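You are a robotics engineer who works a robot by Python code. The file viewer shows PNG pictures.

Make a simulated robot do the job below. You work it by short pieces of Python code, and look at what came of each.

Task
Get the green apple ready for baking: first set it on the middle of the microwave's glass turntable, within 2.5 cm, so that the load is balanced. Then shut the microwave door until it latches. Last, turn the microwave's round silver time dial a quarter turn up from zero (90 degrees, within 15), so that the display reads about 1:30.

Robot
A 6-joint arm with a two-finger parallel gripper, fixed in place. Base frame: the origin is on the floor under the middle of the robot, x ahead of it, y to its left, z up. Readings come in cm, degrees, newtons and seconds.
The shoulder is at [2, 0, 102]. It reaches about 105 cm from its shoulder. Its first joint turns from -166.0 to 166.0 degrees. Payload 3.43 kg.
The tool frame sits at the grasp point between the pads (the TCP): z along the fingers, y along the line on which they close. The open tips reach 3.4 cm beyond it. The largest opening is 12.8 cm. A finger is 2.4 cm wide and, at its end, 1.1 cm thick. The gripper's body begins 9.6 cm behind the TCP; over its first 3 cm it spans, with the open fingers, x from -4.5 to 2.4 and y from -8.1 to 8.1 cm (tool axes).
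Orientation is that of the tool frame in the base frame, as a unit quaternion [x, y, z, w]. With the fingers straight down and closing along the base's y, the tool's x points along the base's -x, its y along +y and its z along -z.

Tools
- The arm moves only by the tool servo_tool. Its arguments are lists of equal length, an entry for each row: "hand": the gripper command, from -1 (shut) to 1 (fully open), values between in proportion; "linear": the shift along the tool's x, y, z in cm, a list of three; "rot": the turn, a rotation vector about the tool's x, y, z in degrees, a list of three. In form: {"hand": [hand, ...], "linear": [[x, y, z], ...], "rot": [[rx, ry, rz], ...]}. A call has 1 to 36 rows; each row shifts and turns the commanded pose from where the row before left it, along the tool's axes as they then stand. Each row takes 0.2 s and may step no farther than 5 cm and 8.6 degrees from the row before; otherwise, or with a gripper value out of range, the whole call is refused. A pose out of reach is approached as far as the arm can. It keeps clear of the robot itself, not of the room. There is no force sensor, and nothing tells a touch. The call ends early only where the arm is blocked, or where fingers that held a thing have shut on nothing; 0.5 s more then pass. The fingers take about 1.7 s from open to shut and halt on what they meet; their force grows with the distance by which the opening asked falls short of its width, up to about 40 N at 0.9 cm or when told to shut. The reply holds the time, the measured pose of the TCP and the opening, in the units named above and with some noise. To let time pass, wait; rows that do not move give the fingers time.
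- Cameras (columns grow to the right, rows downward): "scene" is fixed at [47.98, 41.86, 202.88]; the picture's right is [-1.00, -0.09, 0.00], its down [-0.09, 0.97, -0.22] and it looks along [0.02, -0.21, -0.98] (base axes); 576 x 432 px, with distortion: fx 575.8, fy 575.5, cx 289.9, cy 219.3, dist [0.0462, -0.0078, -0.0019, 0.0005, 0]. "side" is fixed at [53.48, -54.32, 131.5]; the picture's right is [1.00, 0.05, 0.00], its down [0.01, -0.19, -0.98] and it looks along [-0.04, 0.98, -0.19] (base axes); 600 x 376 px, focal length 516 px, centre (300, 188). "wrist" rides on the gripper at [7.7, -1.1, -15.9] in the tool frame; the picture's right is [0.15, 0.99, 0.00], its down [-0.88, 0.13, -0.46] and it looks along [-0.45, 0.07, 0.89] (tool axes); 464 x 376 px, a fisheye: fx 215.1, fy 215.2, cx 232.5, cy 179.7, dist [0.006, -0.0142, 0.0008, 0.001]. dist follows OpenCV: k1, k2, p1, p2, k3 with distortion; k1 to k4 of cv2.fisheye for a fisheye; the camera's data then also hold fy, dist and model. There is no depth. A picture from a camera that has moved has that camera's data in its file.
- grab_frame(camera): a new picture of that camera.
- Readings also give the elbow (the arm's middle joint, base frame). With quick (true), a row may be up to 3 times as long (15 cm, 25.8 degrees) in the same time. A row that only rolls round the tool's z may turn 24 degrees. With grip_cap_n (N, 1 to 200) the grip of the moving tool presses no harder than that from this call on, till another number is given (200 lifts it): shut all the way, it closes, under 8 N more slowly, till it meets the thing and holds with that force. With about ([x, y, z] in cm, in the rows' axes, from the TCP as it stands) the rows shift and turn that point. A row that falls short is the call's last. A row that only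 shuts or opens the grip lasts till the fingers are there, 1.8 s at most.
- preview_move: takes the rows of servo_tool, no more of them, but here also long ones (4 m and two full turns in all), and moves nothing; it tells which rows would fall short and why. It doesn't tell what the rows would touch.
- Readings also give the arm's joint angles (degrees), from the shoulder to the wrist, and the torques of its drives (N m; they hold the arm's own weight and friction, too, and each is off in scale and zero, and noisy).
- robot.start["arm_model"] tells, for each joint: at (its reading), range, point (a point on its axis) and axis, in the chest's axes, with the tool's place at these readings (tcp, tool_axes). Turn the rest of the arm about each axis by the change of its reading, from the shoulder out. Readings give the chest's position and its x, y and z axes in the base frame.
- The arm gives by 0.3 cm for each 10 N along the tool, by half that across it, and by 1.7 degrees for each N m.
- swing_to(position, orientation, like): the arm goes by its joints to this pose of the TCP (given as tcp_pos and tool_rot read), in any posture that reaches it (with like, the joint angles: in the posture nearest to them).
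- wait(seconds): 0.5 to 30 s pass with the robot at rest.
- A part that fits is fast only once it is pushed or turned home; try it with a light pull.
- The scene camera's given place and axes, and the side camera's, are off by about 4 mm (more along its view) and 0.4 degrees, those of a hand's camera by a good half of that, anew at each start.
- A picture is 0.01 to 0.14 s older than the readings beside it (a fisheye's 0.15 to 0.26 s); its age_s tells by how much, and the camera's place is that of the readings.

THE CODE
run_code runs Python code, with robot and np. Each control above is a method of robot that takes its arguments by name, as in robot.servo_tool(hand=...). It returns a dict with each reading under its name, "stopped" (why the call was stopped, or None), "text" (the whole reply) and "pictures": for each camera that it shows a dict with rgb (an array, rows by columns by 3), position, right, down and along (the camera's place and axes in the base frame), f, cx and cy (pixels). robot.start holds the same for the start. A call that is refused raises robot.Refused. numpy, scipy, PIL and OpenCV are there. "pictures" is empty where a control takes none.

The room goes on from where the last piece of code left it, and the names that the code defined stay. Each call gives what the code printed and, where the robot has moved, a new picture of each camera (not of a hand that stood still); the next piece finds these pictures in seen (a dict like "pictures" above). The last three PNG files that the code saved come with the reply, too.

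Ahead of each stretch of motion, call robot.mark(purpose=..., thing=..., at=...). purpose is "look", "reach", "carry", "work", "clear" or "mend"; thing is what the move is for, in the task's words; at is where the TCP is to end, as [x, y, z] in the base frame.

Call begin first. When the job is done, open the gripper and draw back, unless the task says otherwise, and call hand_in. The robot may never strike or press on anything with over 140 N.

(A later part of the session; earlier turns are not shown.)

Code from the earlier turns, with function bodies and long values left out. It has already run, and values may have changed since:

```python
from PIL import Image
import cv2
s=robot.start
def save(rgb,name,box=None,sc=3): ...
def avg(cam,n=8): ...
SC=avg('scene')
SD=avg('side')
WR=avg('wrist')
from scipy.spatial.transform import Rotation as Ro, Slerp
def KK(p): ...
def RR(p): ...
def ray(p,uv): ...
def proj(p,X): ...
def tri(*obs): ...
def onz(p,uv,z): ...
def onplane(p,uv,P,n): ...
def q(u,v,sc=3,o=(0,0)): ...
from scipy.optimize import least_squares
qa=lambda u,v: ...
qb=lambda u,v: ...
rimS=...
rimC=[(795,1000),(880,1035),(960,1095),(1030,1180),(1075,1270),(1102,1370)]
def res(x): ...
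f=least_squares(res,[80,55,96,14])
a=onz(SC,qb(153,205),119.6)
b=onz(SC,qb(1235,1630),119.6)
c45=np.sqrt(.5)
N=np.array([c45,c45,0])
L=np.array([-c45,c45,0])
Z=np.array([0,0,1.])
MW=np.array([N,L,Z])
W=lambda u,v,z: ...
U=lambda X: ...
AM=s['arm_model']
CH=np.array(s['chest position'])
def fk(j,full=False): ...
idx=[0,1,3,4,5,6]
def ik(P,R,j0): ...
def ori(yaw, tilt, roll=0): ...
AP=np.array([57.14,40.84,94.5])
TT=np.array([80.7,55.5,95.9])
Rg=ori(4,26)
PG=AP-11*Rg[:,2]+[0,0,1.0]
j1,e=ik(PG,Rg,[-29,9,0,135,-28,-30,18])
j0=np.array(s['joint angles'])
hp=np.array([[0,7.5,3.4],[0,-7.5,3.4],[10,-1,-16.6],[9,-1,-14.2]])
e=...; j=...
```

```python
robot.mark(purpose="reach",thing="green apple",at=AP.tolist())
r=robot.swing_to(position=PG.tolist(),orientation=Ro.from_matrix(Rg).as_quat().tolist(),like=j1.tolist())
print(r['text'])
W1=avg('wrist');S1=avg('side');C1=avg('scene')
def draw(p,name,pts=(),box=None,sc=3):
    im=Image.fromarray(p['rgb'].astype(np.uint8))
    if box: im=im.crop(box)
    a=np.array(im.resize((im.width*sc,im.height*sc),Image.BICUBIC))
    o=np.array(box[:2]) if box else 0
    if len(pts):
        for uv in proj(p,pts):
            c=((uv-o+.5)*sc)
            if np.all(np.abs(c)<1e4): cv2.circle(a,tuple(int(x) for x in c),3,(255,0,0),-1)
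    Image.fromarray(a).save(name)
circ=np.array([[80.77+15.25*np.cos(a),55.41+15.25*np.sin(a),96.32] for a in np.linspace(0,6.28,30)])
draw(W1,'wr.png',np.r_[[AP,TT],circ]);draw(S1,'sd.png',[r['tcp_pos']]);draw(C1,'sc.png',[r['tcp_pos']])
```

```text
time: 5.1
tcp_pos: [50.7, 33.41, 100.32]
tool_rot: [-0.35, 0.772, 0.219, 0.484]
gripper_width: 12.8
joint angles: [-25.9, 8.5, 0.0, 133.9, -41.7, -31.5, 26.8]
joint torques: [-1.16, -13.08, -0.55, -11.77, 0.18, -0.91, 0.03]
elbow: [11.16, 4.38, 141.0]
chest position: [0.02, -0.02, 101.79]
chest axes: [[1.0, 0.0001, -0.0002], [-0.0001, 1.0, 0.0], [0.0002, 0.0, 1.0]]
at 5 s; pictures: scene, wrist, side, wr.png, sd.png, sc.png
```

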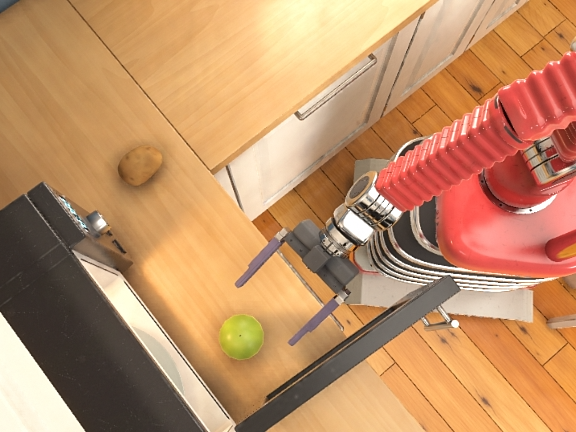

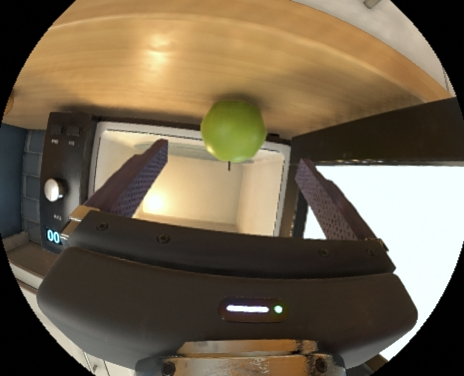

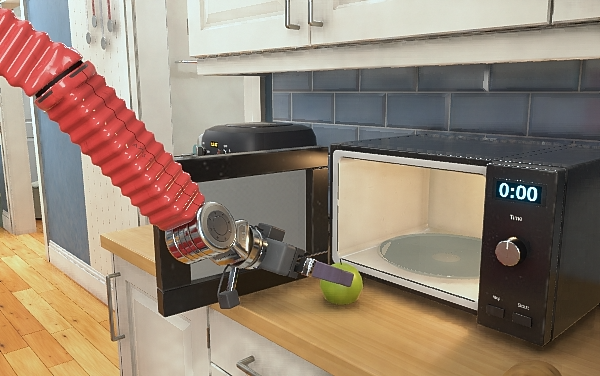

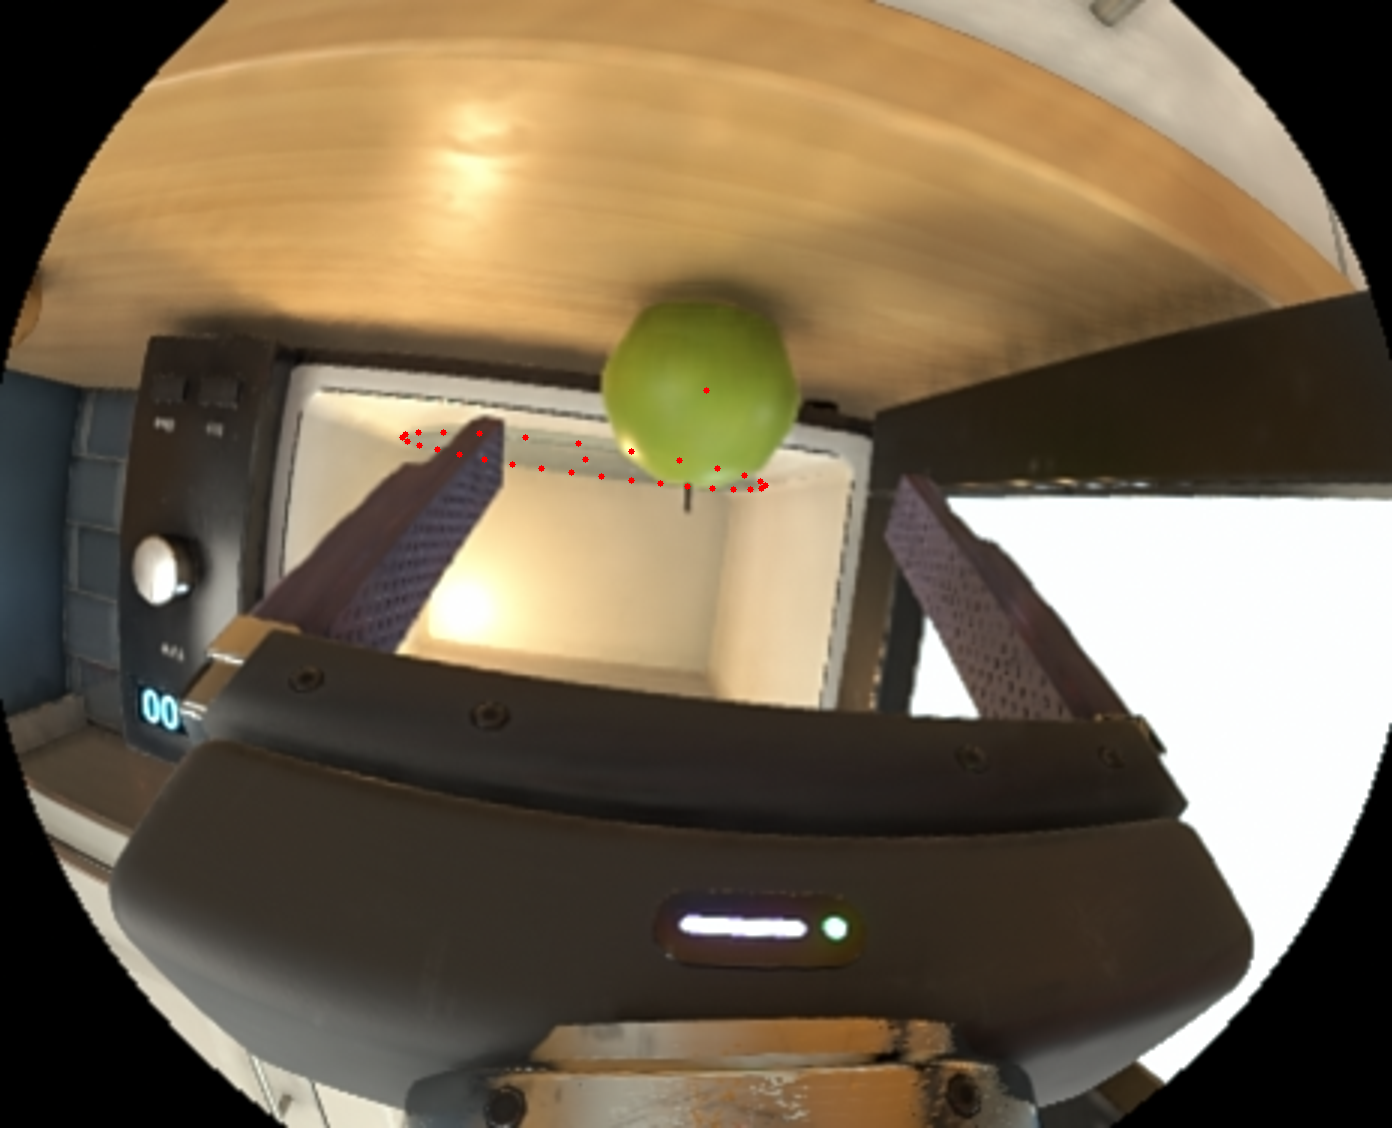

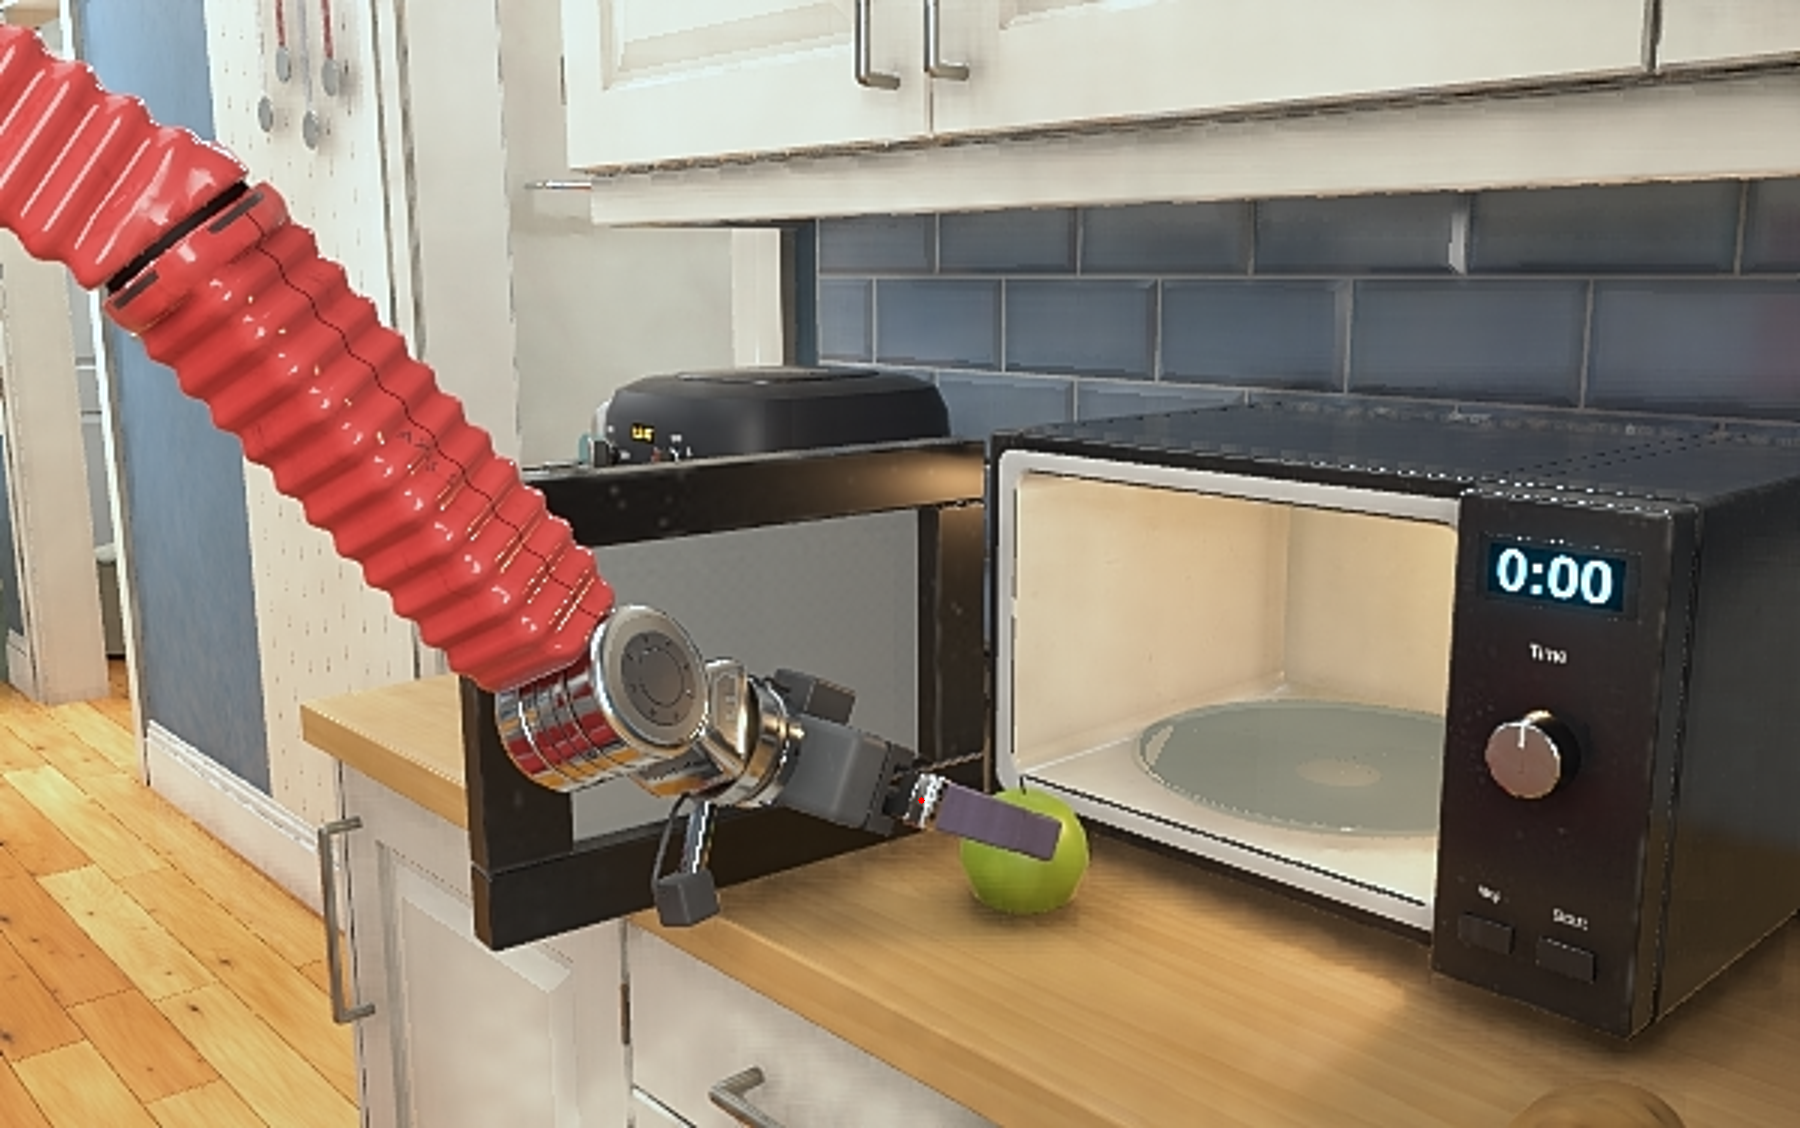

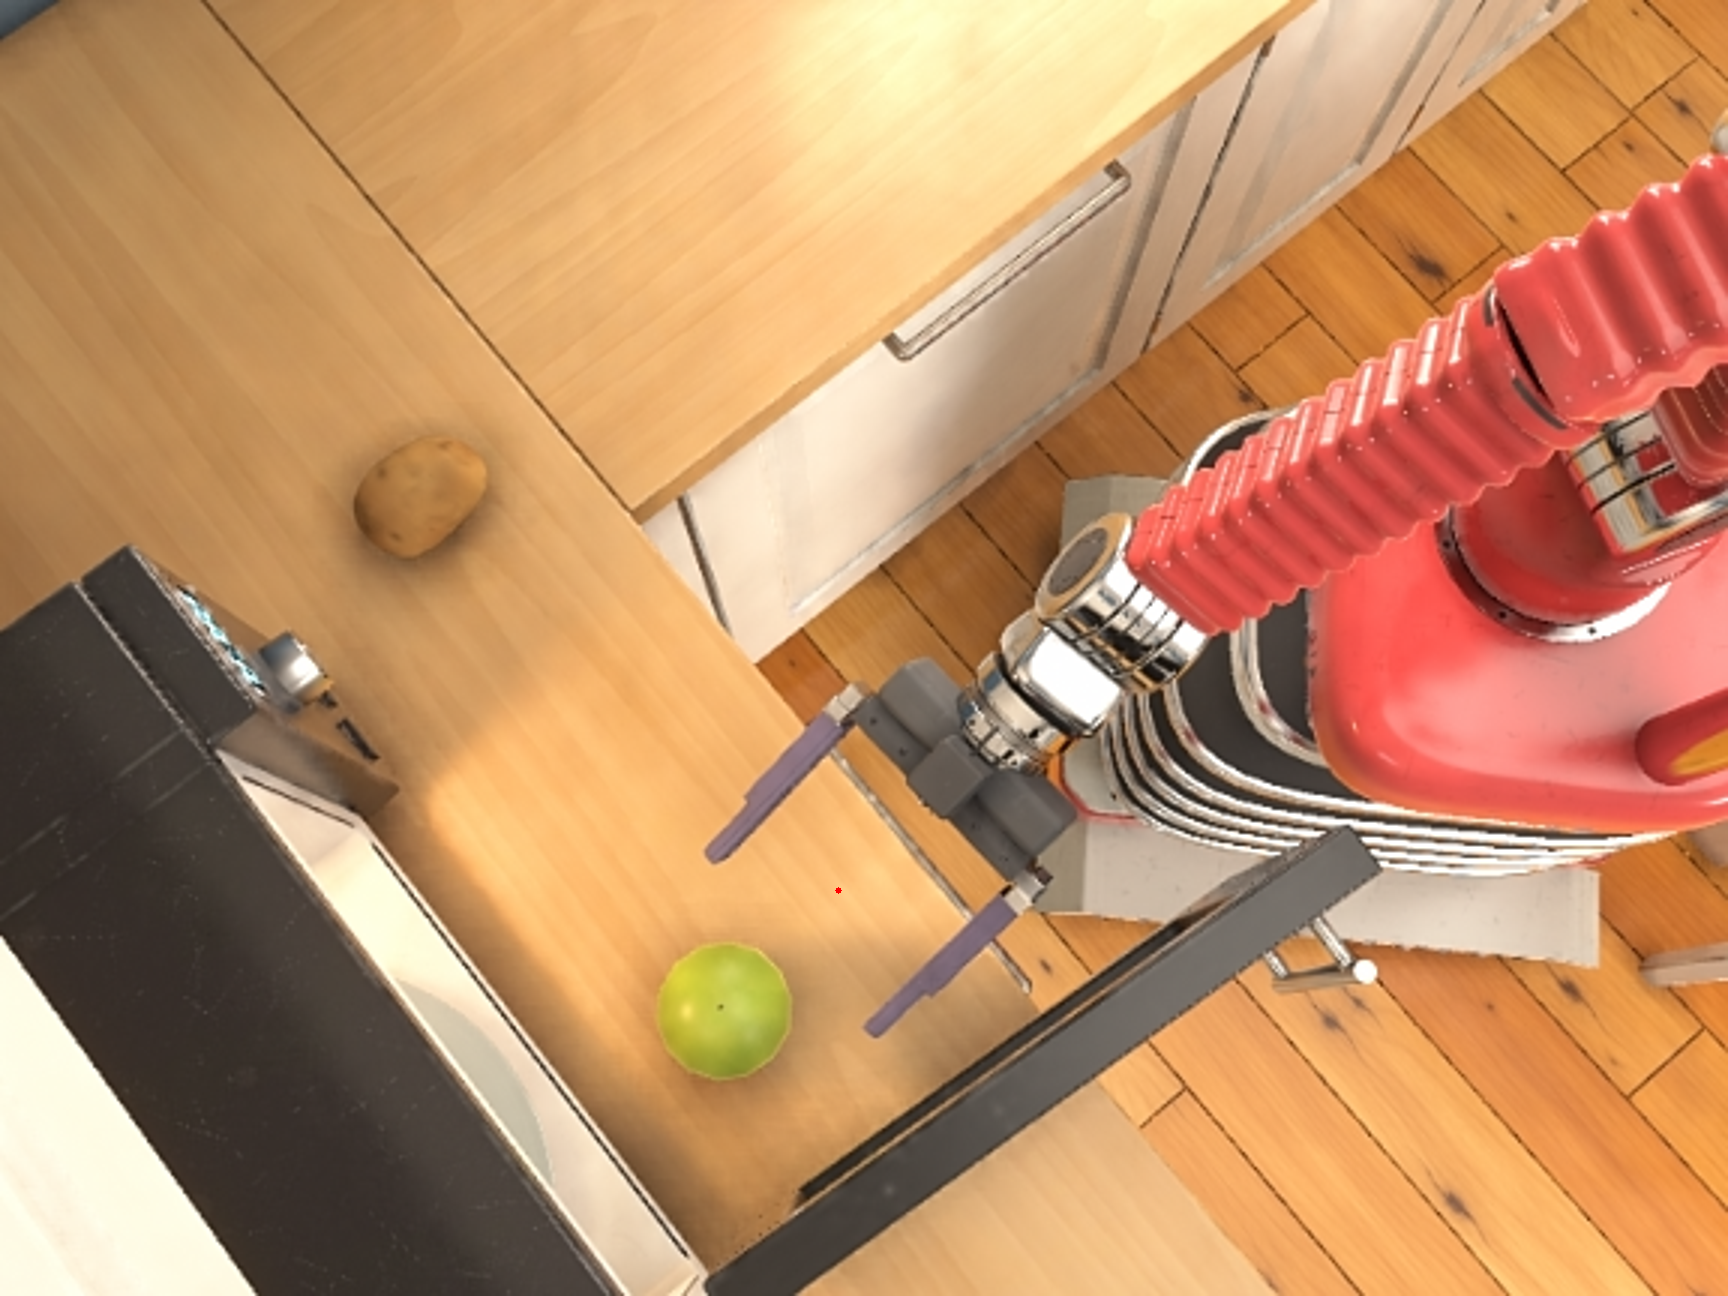

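```python
X,e=tri((SC,q(725,1010)),(W1,q(700,389)));print('apple',X,U(X),e)
X,e=tri((SC,q(721,1006)),(W1,q(687,512)));print('stem',X,U(X),e)
X,e=tri((SC,q(313,667)),(SD,q(1522,760)),(W1,q(154,570)));print('dial',X,U(X),e)
print('counter',[U(onplane(W1,q(*u),W(53.8,0,0),N)) for u in [(480,43),(700,68),(1000,158),(1200,262)]])
print('apple bottom',U(onplane(W1,q(705,301),W(67.5,0,0),N)))
P=np.array(r['tcp_pos']);R=Ro.from_quat(r['tool_rot']).as_matrix()
tips=P+np.array([[0,6.95,3.4],[0,-6.95,3.4]])@R.T
print(proj(C1,tips)*3+1.5, proj(S1,P+np.array([[1.2,-7.5,3.4],[-1.2,-7.5,3.4]])@R.T)*3+1.5)
print(proj(W1,P+np.array([[1.2,-6.4,3.4],[-1.2,-6.4,3.4],[1.2,6.4,3.4],[-1.2,6.4,3.4]])@R.T)*3+1.5)
draw(W1,'a.png',circ,(110,90,310,190),8)
```

```text
apple [57.22 40.75 94.45] [ 69.27 -11.65  94.45] [0.16 0.16]
stem [56.99 40.62 99.8 ] [ 69.02 -11.57  99.8 ] [0.11 0.11]
dial [ 81.71  23.29 106.62] [ 74.25 -41.31 106.62] [0.83 0.16 0.76]
counter [array([ 53.8 , -19.46,  90.19]), array([ 53.8 , -14.4 ,  90.35]), array([53.8 , -6.98, 90.52]), array([53.8 ,  0.51, 90.7 ])]
apple bottom [ 67.5  -12.28  91.08]
[[ 881.95 1014.76]
 [ 723.19  843.48]] [[1046.4   862.9 ]
 [1058.38  822.64]]
[[509.01 418.98]
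 [506.71 487.79]
 [899.43 473.71]
 [881.04 537.82]]
at 5 s; pictures: a.png
```

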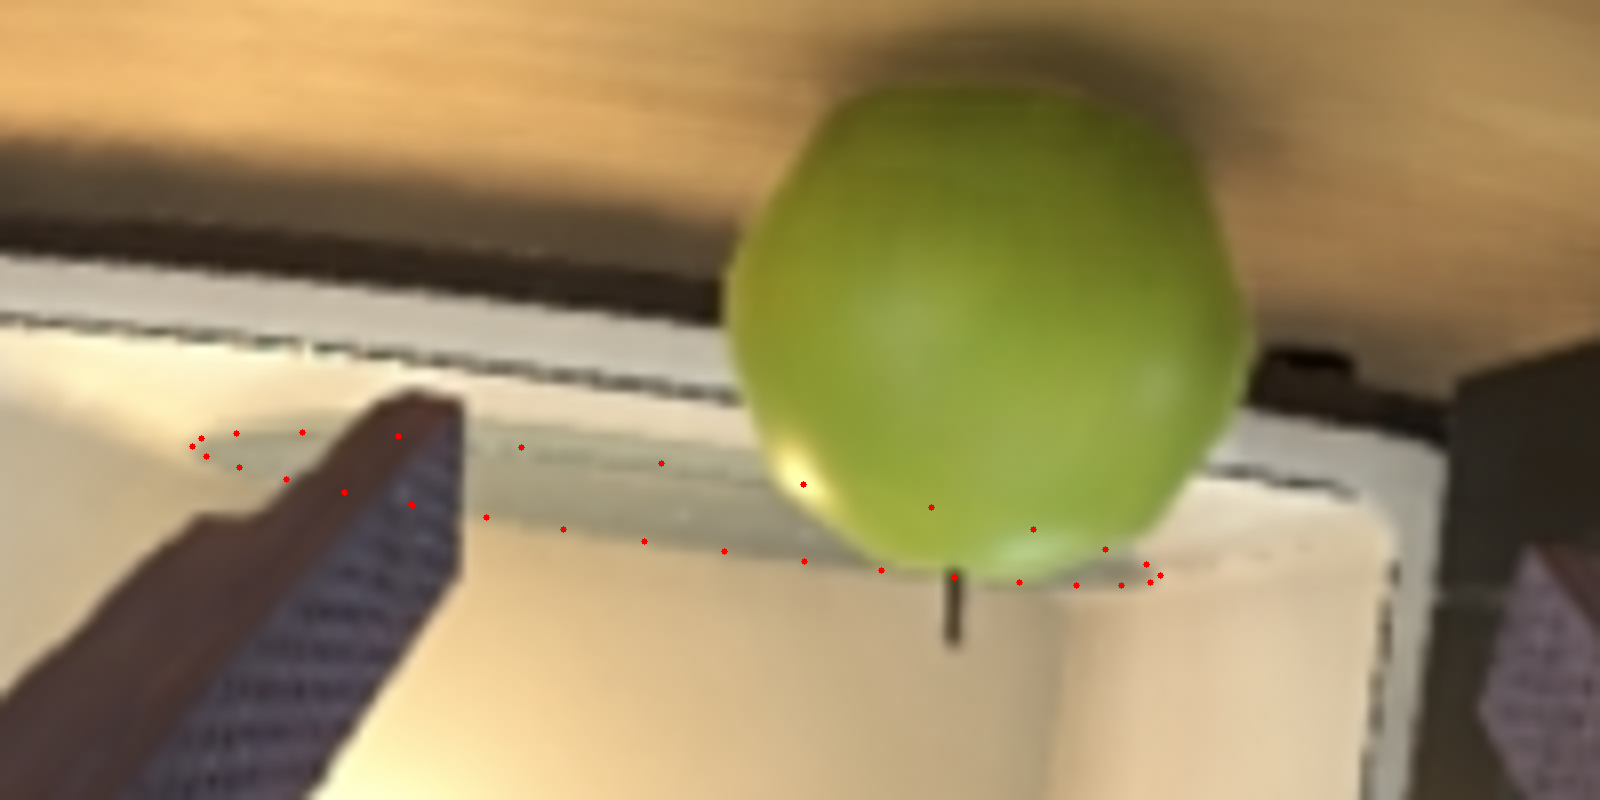

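```python
def corr(p,x):
    p2=dict(p);Rm=RR(p);Rn=Ro.from_rotvec(np.radians(x[3:6])).as_matrix()@Rm
    p2['position']=p['position']+Rm.T@x[:3];p2['right'],p2['down'],p2['along']=Rn;return p2
def ci(p): return {'radial':0,'fisheye':2}.get(p.get('model'),1)
def tool(r,pts): return np.array(r['tcp_pos'])+np.array(pts,float)@Ro.from_quat(r['tool_rot']).as_matrix().T
r1=r
known=[(C1,q(871,1032),tool(r1,[-1.2,6.95,3.4])),(C1,q(712,860),tool(r1,[-1.2,-6.95,3.4])),
 (S1,q(1050,861),tool(r1,[1.2,-7.5,3.4])),(S1,q(1062,823),tool(r1,[-1.2,-7.5,3.4])),
 (SD,q(726,524),tool(s,[0,-7.5,3.4])),(SD,q(792,479),tool(s,[-1.2,6.4,3.4])),
 (W1,q(503,419),tool(r1,[1.2,-6.4,3.4])),(W1,q(502,486),tool(r1,[-1.2,-6.4,3.4])),(W1,q(903,476),tool(r1,[1.2,6.4,3.4])),(W1,q(885,537),tool(r1,[-1.2,6.4,3.4]))]
feat={'apple':[(SC,q(725,1010)),(SD,q(1025,850)),(W1,q(700,390))],
 'stem':[(SC,q(721,1006)),(SD,q(1023,775)),(W1,q(687,512))],
 'dti':[(SC,q(1346,826)),(SD,q(466,487)),(WR,q(1100,60))],
 'dto':[(SC,q(1381,870)),(SD,q(448,485)),(WR,q(1146,48))],
 'dbi':[(SD,q(493,951)),(WR,q(889,138))],
 'ptr':[(SC,q(130,545)),(SD,q(1672,510))],
 'ptl':[(SC,q(258,710)),(SD,q(1462,492))],
 'pbl':[(SC,q(399,789)),(SD,q(1432,972)),(W1,q(262,339))],
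 'pbr':[(SD,q(1630,1040)),(W1,q(150,337))],
 'dial':[(SC,q(313,663)),(SD,q(1522,760)),(W1,q(154,570))],
 'stop':[(SD,q(1486,935)),(W1,q(218,390))],
 'start':[(SD,q(1564,962)),(W1,q(168,388))],
 'cbl':[(SC,qb(1376,1553)),(SD,qa(187,772)),(W1,q(838,455))],
 'cbr':[(SC,qb(746,727)),(SD,qa(990,1028)),(W1,q(320,388))],
}
def ba():
    names=list(feat)
    def res(x):
        c=x[:18].reshape(3,6);Xs=x[18:].reshape(-1,3);o=[]
        for p,uv,X in known: o+=list((proj(corr(p,c[ci(p)]),X)[0]-uv)/.8)
        for n,X in zip(names,Xs):
            for p,uv in feat[n]: o+=list((proj(corr(p,c[ci(p)]),X)[0]-uv)/1.0)
        o+=list((c/np.array([[.3,.3,.6,.3,.3,.3]]*2+[[.2,.2,.3,.2,.2,.2]])).ravel());return np.array(o)
    f=least_squares(res,np.r_[np.zeros(18),np.ravel([tri(*feat[n])[0] for n in names])],loss='soft_l1')
    return f.x[:18].reshape(3,6),dict(zip(names,f.x[18:].reshape(-1,3))),f
CC,FX,f=ba();print(CC);print(f.fun)
for n in FX: print(n,FX[n],U(FX[n]))
cp=lambda p:corr(p,CC[ci(p)])
def res(x):
    r=[]
    for uv in rimS: r.append((np.linalg.norm(onz(cp(SD),qa(*uv),x[2])[:2]-x[:2])-x[3])*.5)
    for uv in rimC: r.append(np.linalg.norm(onz(cp(SC),qb(*uv),x[2])[:2]-x[:2])-x[3])
    return r
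g=least_squares(res,[80,55,96,14]);print(g.x,U(g.x[:3]))
circ=np.array([[g.x[0]+g.x[3]*np.cos(a),g.x[1]+g.x[3]*np.sin(a),g.x[2]] for a in np.linspace(0,6.28,30)])
draw(cp(W1),'a.png',circ,(110,90,310,190),8)
for z in (90,90.5,91):
    print(z,[U(onz(cp(SC),q(*u),z))[:2] for u in [(755,660),(1140,1130)]],[U(onz(cp(SD),q(*u),z))[:2] for u in [(301,706),(660,908),(1085,1127)]],[U(onz(cp(W1),q(*u),z))[:2] for u in [(480,43),(700,68),(1000,158)]])
```

```text
[[ 0.08 -0.16 -0.64 -0.35 -0.14 -0.07]
 [-0.16 -0.05  0.02  0.04  0.04  0.03]
 [ 0.   -0.05  0.46  0.01 -0.05 -0.02]]
[-0.29  0.09 -0.59 -0.06 -0.02  0.83 -0.02 -0.11 -0.3  -0.25 -0.31 -0.11  0.47 -0.47 -0.    0.92  0.03 -0.97 -0.35  0.87 -0.08  0.12 -0.25  0.03
 -0.14 -0.    0.17  0.36 -0.26 -0.07 -0.41 -0.07  0.59 -0.31  0.42  0.27  0.14  0.14 -0.1   0.18  0.55 -0.03 -0.06 -0.52 -0.31 -0.03 -0.    0.45
  0.05  0.03  0.05 -0.03 -0.04 -0.02 -0.05  0.02  0.51 -0.99  0.62 -0.17  1.8  -0.    0.02 -0.14 -0.05 -0.18 -0.25 -0.45 -0.23  0.16  0.41  0.04
  0.   -0.   -0.   -0.    0.02 -0.27 -0.1  -0.32  0.4   0.05  0.39 -0.27 -0.08 -0.19 -0.    0.43 -0.1   0.28 -0.42  0.26  0.27 -0.52 -1.07 -1.16
 -0.48 -0.23 -0.52 -0.17  0.04  0.12  0.12  0.09  0.01 -0.25  1.53  0.04 -0.25 -0.12]
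apple [56.89 40.14 94.71] [ 68.61 -11.85  94.71]
stem [56.68 40.05 99.79] [ 68.4  -11.76  99.79]
dti [ 25.63  28.92 119.55] [ 38.57   2.33 119.55]
dto [ 23.95  30.97 119.41] [ 38.83   4.96 119.41]
dbi [25.63 28.93 92.31] [38.58  2.33 92.31]
ptr [ 86.78  20.55 120.09] [ 75.89 -46.83 120.09]
ptl [ 79.22  28.2  119.79] [ 75.95 -36.08 119.79]
pbl [79.42 27.89 92.73] [ 75.88 -36.44  92.73]
pbr [87.31 20.76 92.57] [ 76.42 -47.06  92.57]
dial [ 81.53  23.   106.7 ] [ 73.91 -41.39 106.7 ]
stop [81.39 25.74 95.92] [ 75.75 -39.35  95.92]
start [84.41 22.65 95.92] [ 75.71 -43.67  95.92]
cbl [57.38 54.58 94.87] [79.17 -1.98 94.87]
cbr [79.94 32.   94.94] [ 79.15 -33.89  94.94]
[80.43 54.65 96.55 15.13] [ 95.52 -18.23  96.55]
90 [array([ 52.82, -28.94]), array([53.23, 10.41])] [array([53.44, 68.76]), array([52.2 ,  5.45]), array([ 52.81, -30.85])] [array([ 54.42, -19.45]), array([ 54.62, -14.32]), array([54.83, -6.53])]
90.5 [array([ 52.86, -28.83]), array([53.28, 10.34])] [array([52.79, 67.02]), array([51.57,  4.47]), array([ 52.17, -31.39])] [array([ 53.85, -19.22]), array([ 54.03, -14.33]), array([54.23, -6.92])]
91 [array([ 52.91, -28.72]), array([53.32, 10.28])] [array([52.14, 65.28]), array([50.93,  3.49]), array([ 51.53, -31.94])] [array([ 53.27, -18.98]), array([ 53.45, -14.34]), array([53.64, -7.31])]
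at 5 s; pictures: a.png
```

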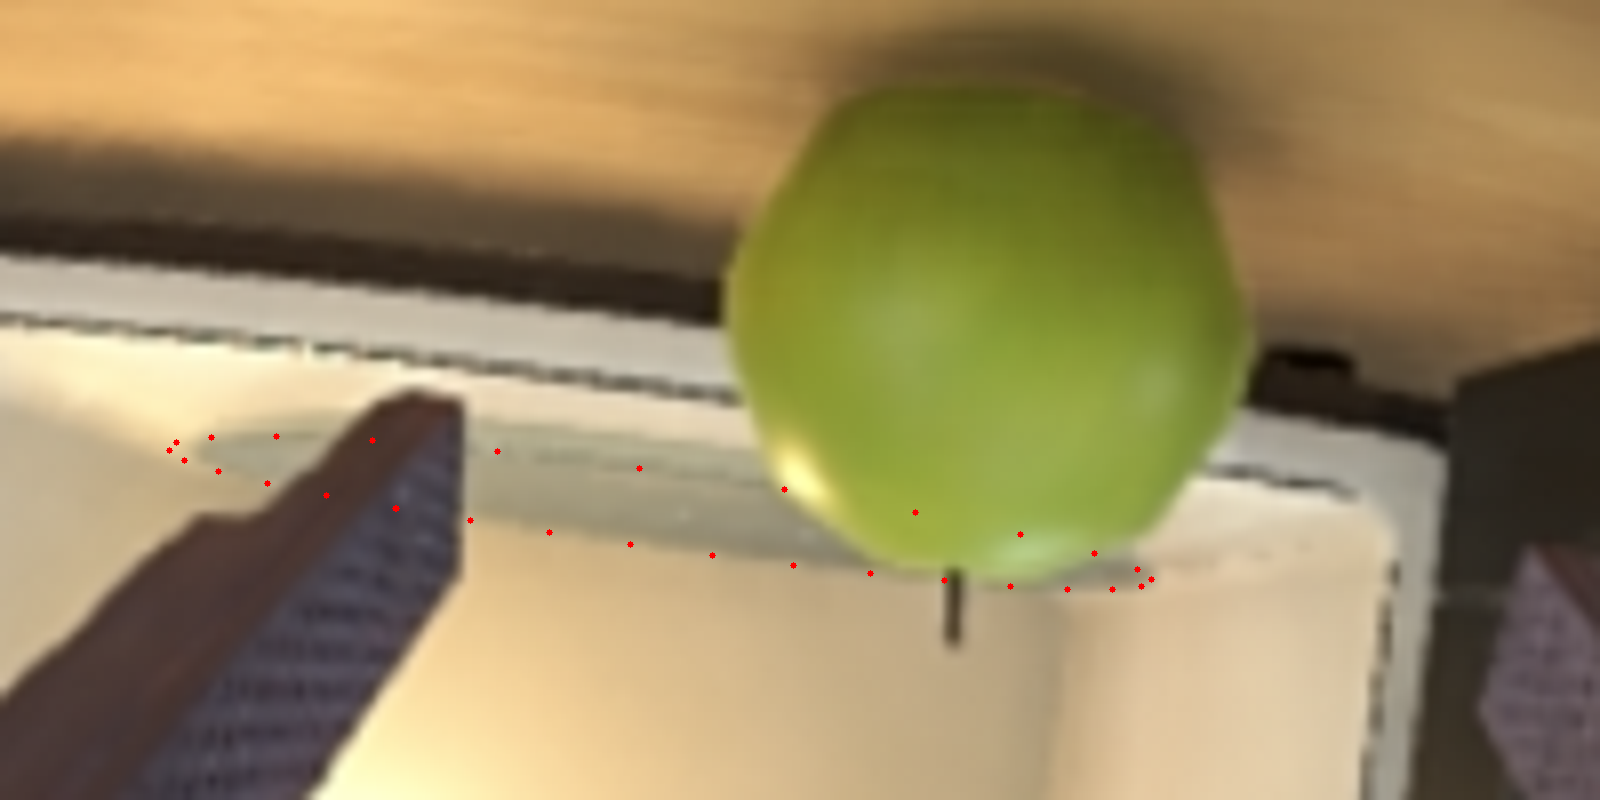

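```python
def pose(r): return np.array(r['tcp_pos'],float),Ro.from_quat(r['tool_rot']).as_matrix()
def rows(P,R,path):
    H=[];Li=[];Rt=[]
    for p,Rn,h in path:
        Li.append((R.T@(p-P)).tolist());Rt.append(Ro.from_matrix(R.T@Rn).as_rotvec(degrees=True).tolist());H.append(float(h));P,R=p,Rn
    return dict(hand=H,linear=Li,rot=Rt)
ease=lambda t:.5-.5*np.cos(np.pi*t)
def seg(P0,R0,P1,R1,n,h,e=ease):
    sl=Slerp([0,1],Ro.from_matrix([R0,R1]))
    return [(P0+(P1-P0)*e(t),sl(np.clip(e(t),0,1)).as_matrix(),h) for t in np.linspace(0,1,n+1)[1:]]
P,R=pose(r)
print('cam bottom',onplane(cp(S1),q(675,927),tool(r,[9,-2.3,-14.2]),np.array([0,1,0])))
G=np.array([56.95,40.2,94.9])
path=seg(P,R,G,Rg,8,1)+[(G,Rg,-1)]
robot.mark(purpose="reach",thing="green apple",at=G.tolist())
r=robot.servo_tool(**rows(P,R,path),grip_cap_n=20);print(r['text'])
r2=r;W2=avg('wrist');S2=avg('side');C2=avg('scene')
draw(cp(W2),'wr.png',[r['tcp_pos']]);draw(cp(S2),'sd.png',[r['tcp_pos']],(150,130,600,376),4)
```

```text
cam bottom [38.37 19.33 98.35]
time: 9.5
tcp_pos: [56.84, 40.21, 94.91]
tool_rot: [-0.353, 0.772, 0.221, 0.479]
gripper_width: 8.31
joint angles: [-30.0, 24.1, 0.0, 120.7, -34.3, -31.8, 21.4]
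joint torques: [-0.66, -17.81, -0.23, -11.12, 0.29, -0.64, -0.07]
elbow: [19.47, 9.99, 136.72]
joints allow a turn about the tool's z of: [150.0, -190.0]
chest position: [0.03, -0.02, 101.79]
chest axes: [[1.0, 0.0001, -0.0003], [-0.0001, 1.0, 0.0], [0.0003, 0.0, 1.0]]
at 10 s; pictures: scene, wrist, side, wr.png, sd.png
```

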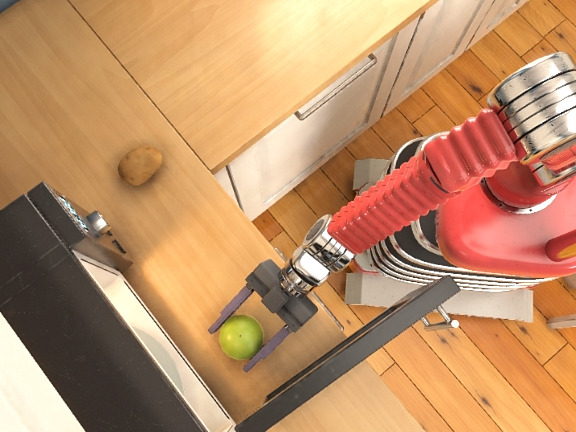

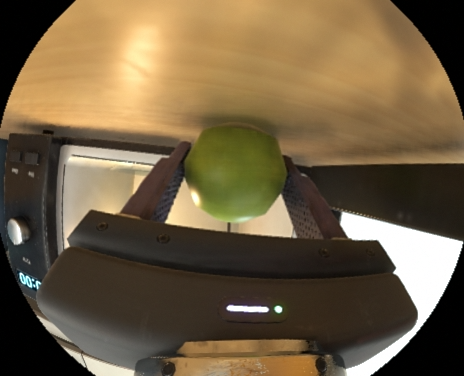

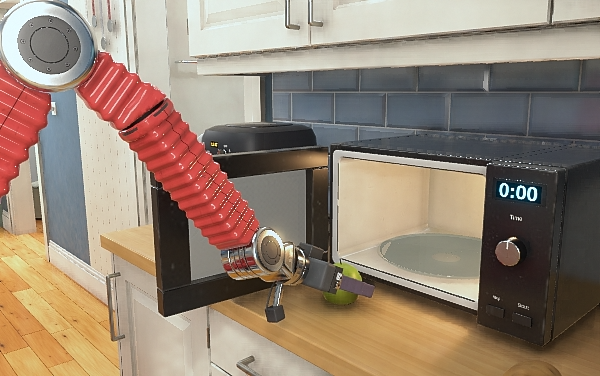

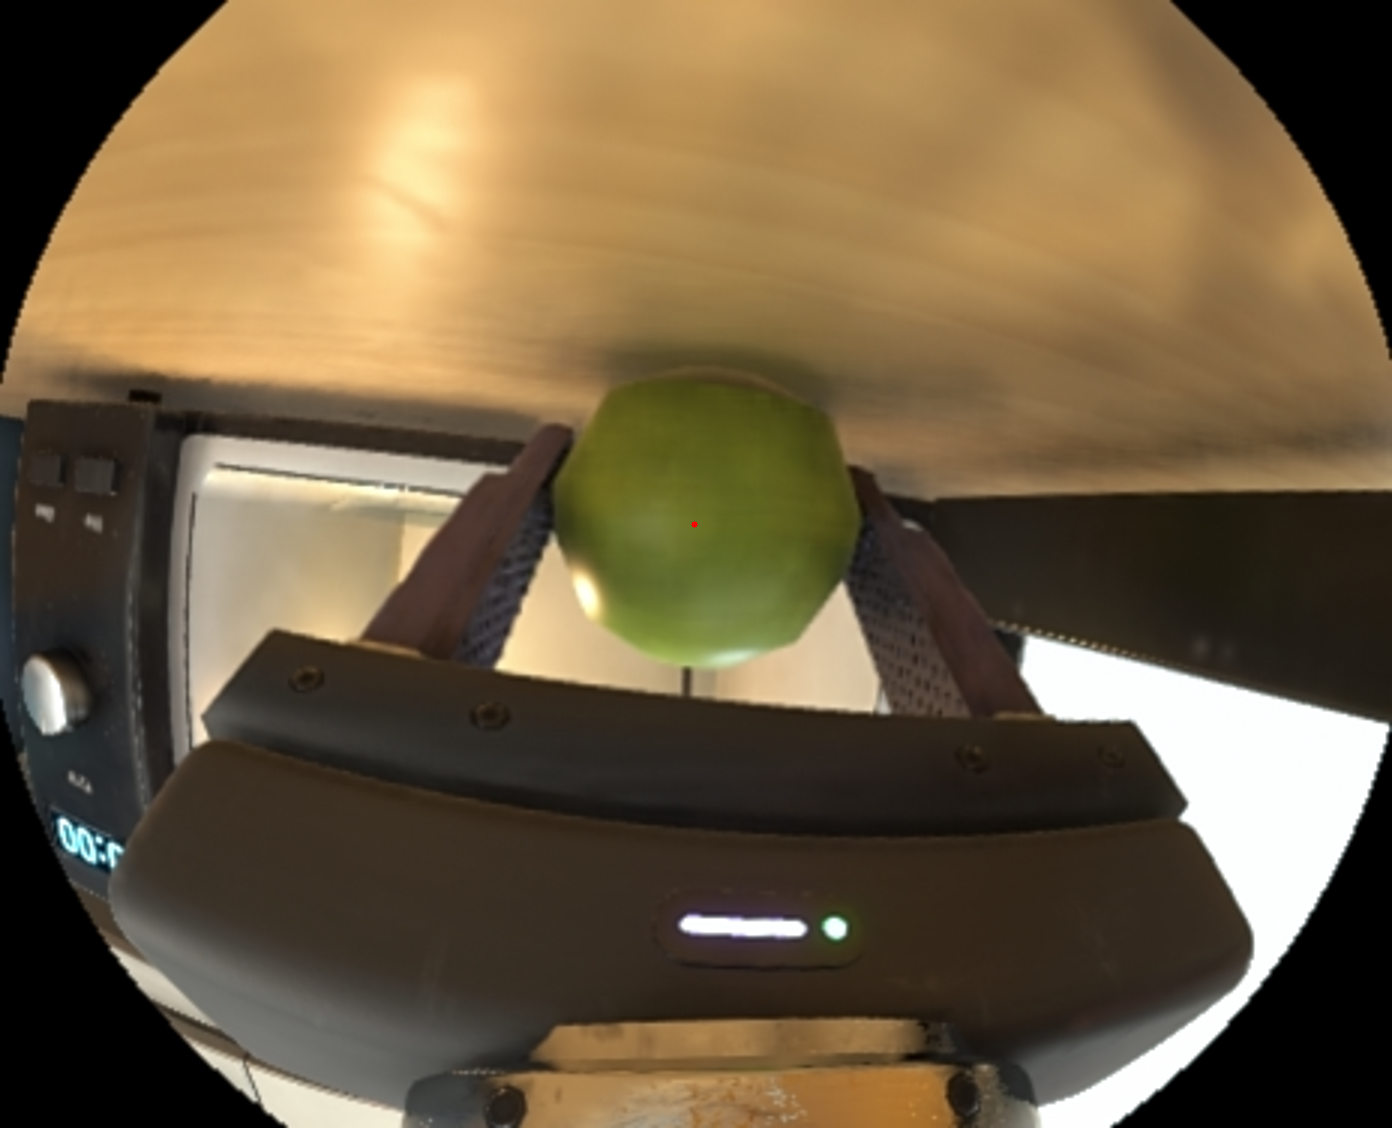

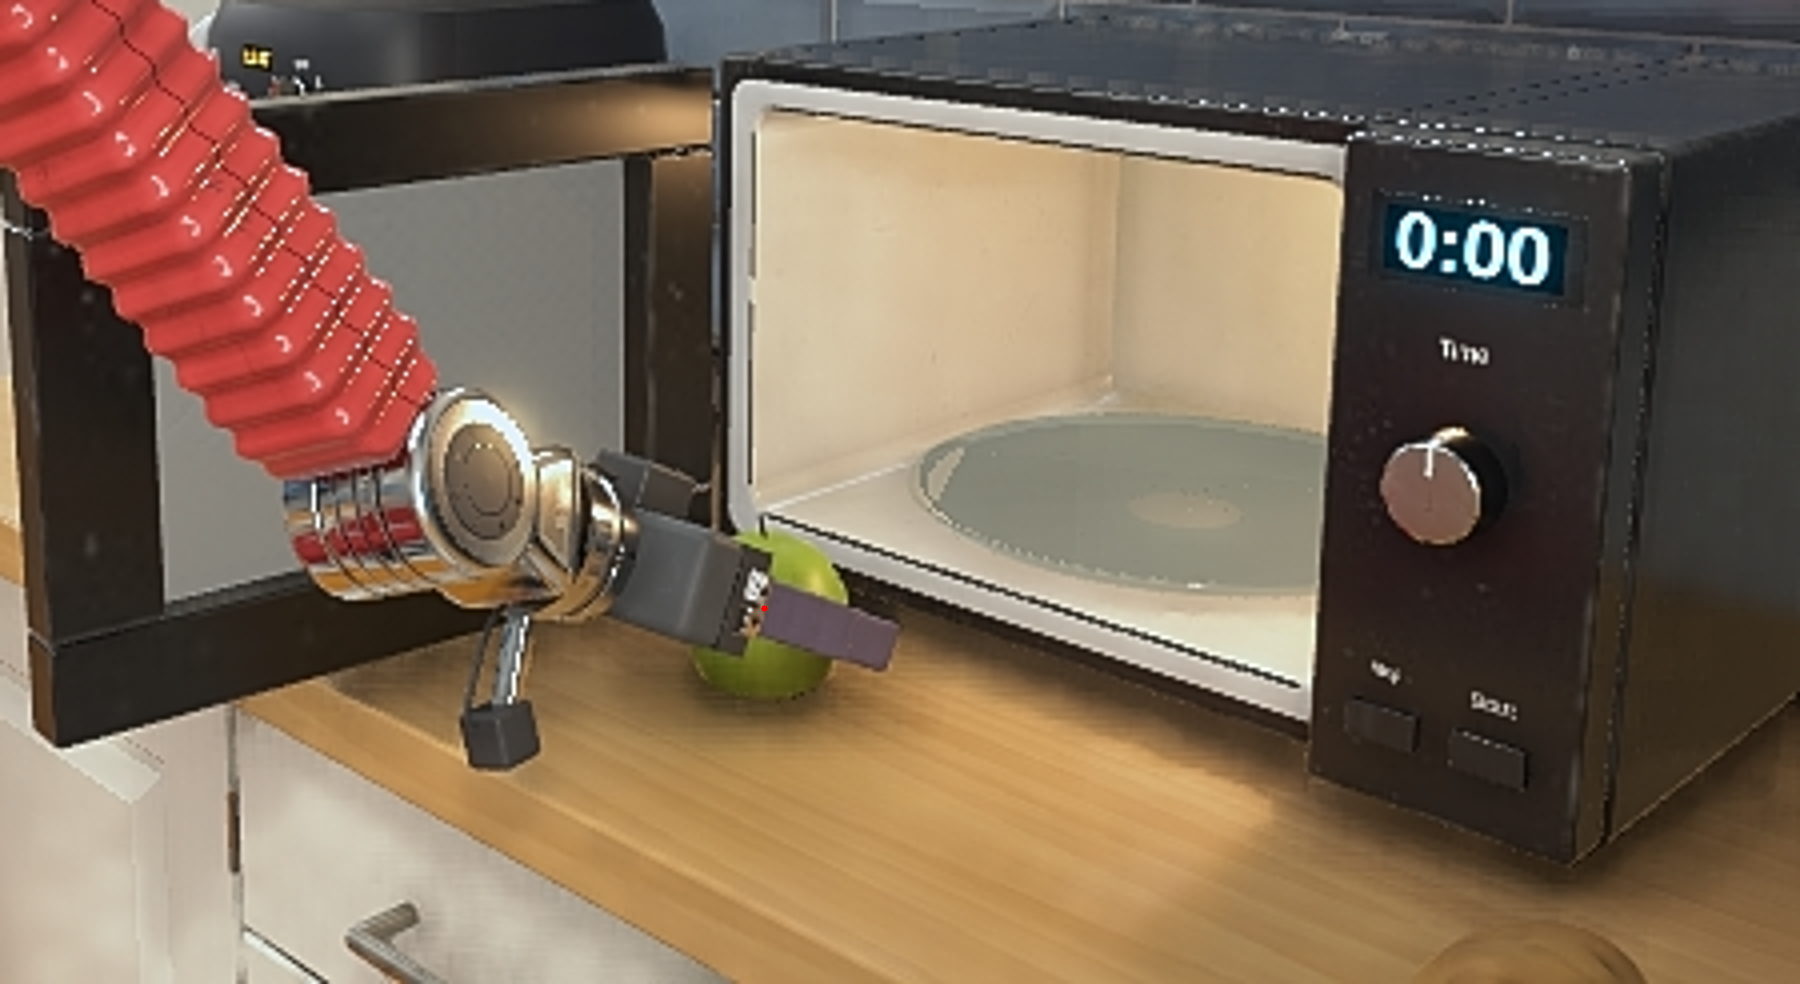

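```python
from scipy.interpolate import PchipInterpolator
def spline(pts,n,e=ease):
    pts=np.array(pts,float);d=np.r_[0,np.cumsum(np.linalg.norm(np.diff(pts[:,:3],axis=0),axis=1))]
    return PchipInterpolator(d/d[-1],pts)(e(np.linspace(0,1,n+1)[1:]))
P,R=pose(r)
pp=spline([U(P),[68.9,-12.3,98.5],[71.5,-14.8,101.7],[78,-17.4,102.4],[87,-17.9,101.9],[95.7,-18,101.0]],22)
path=[(W(*p),Rg,-1) for p in pp]
rw=rows(P,R,path);pv=robot.preview_move(**rw);print(pv['text'])
robot.mark(purpose="carry",thing="green apple",at=W(95.7,-18,99.8).tolist())
r=robot.servo_tool(**rw);print(r['text'])
r3=r;W3=avg('wrist');S3=avg('side');C3=avg('scene')
draw(cp(W3),'wr.png',circ);draw(cp(S3),'sd.png',[r['tcp_pos']],(310,130,600,360),6)
```

```text
every row is in reach
time: 14.2
tcp_pos: [80.32, 54.89, 101.02]
tool_rot: [-0.354, 0.771, 0.22, 0.482]
gripper_width: 8.29
joint angles: [-30.7, 54.5, 0.0, 54.8, -114.7, -18.3, 107.3]
joint torques: [-0.44, -30.18, -1.05, -16.65, 0.64, 0.43, -0.06]
elbow: [31.71, 17.82, 121.54]
joints allow a turn about the tool's z of: [60.0, -280.0]
chest position: [0.05, -0.01, 101.79]
chest axes: [[1.0, 0.0, -0.0005], [0.0, 1.0, -0.0001], [0.0005, 0.0001, 1.0]]
at 14 s; pictures: scene, wrist, side, wr.png, sd.png
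```

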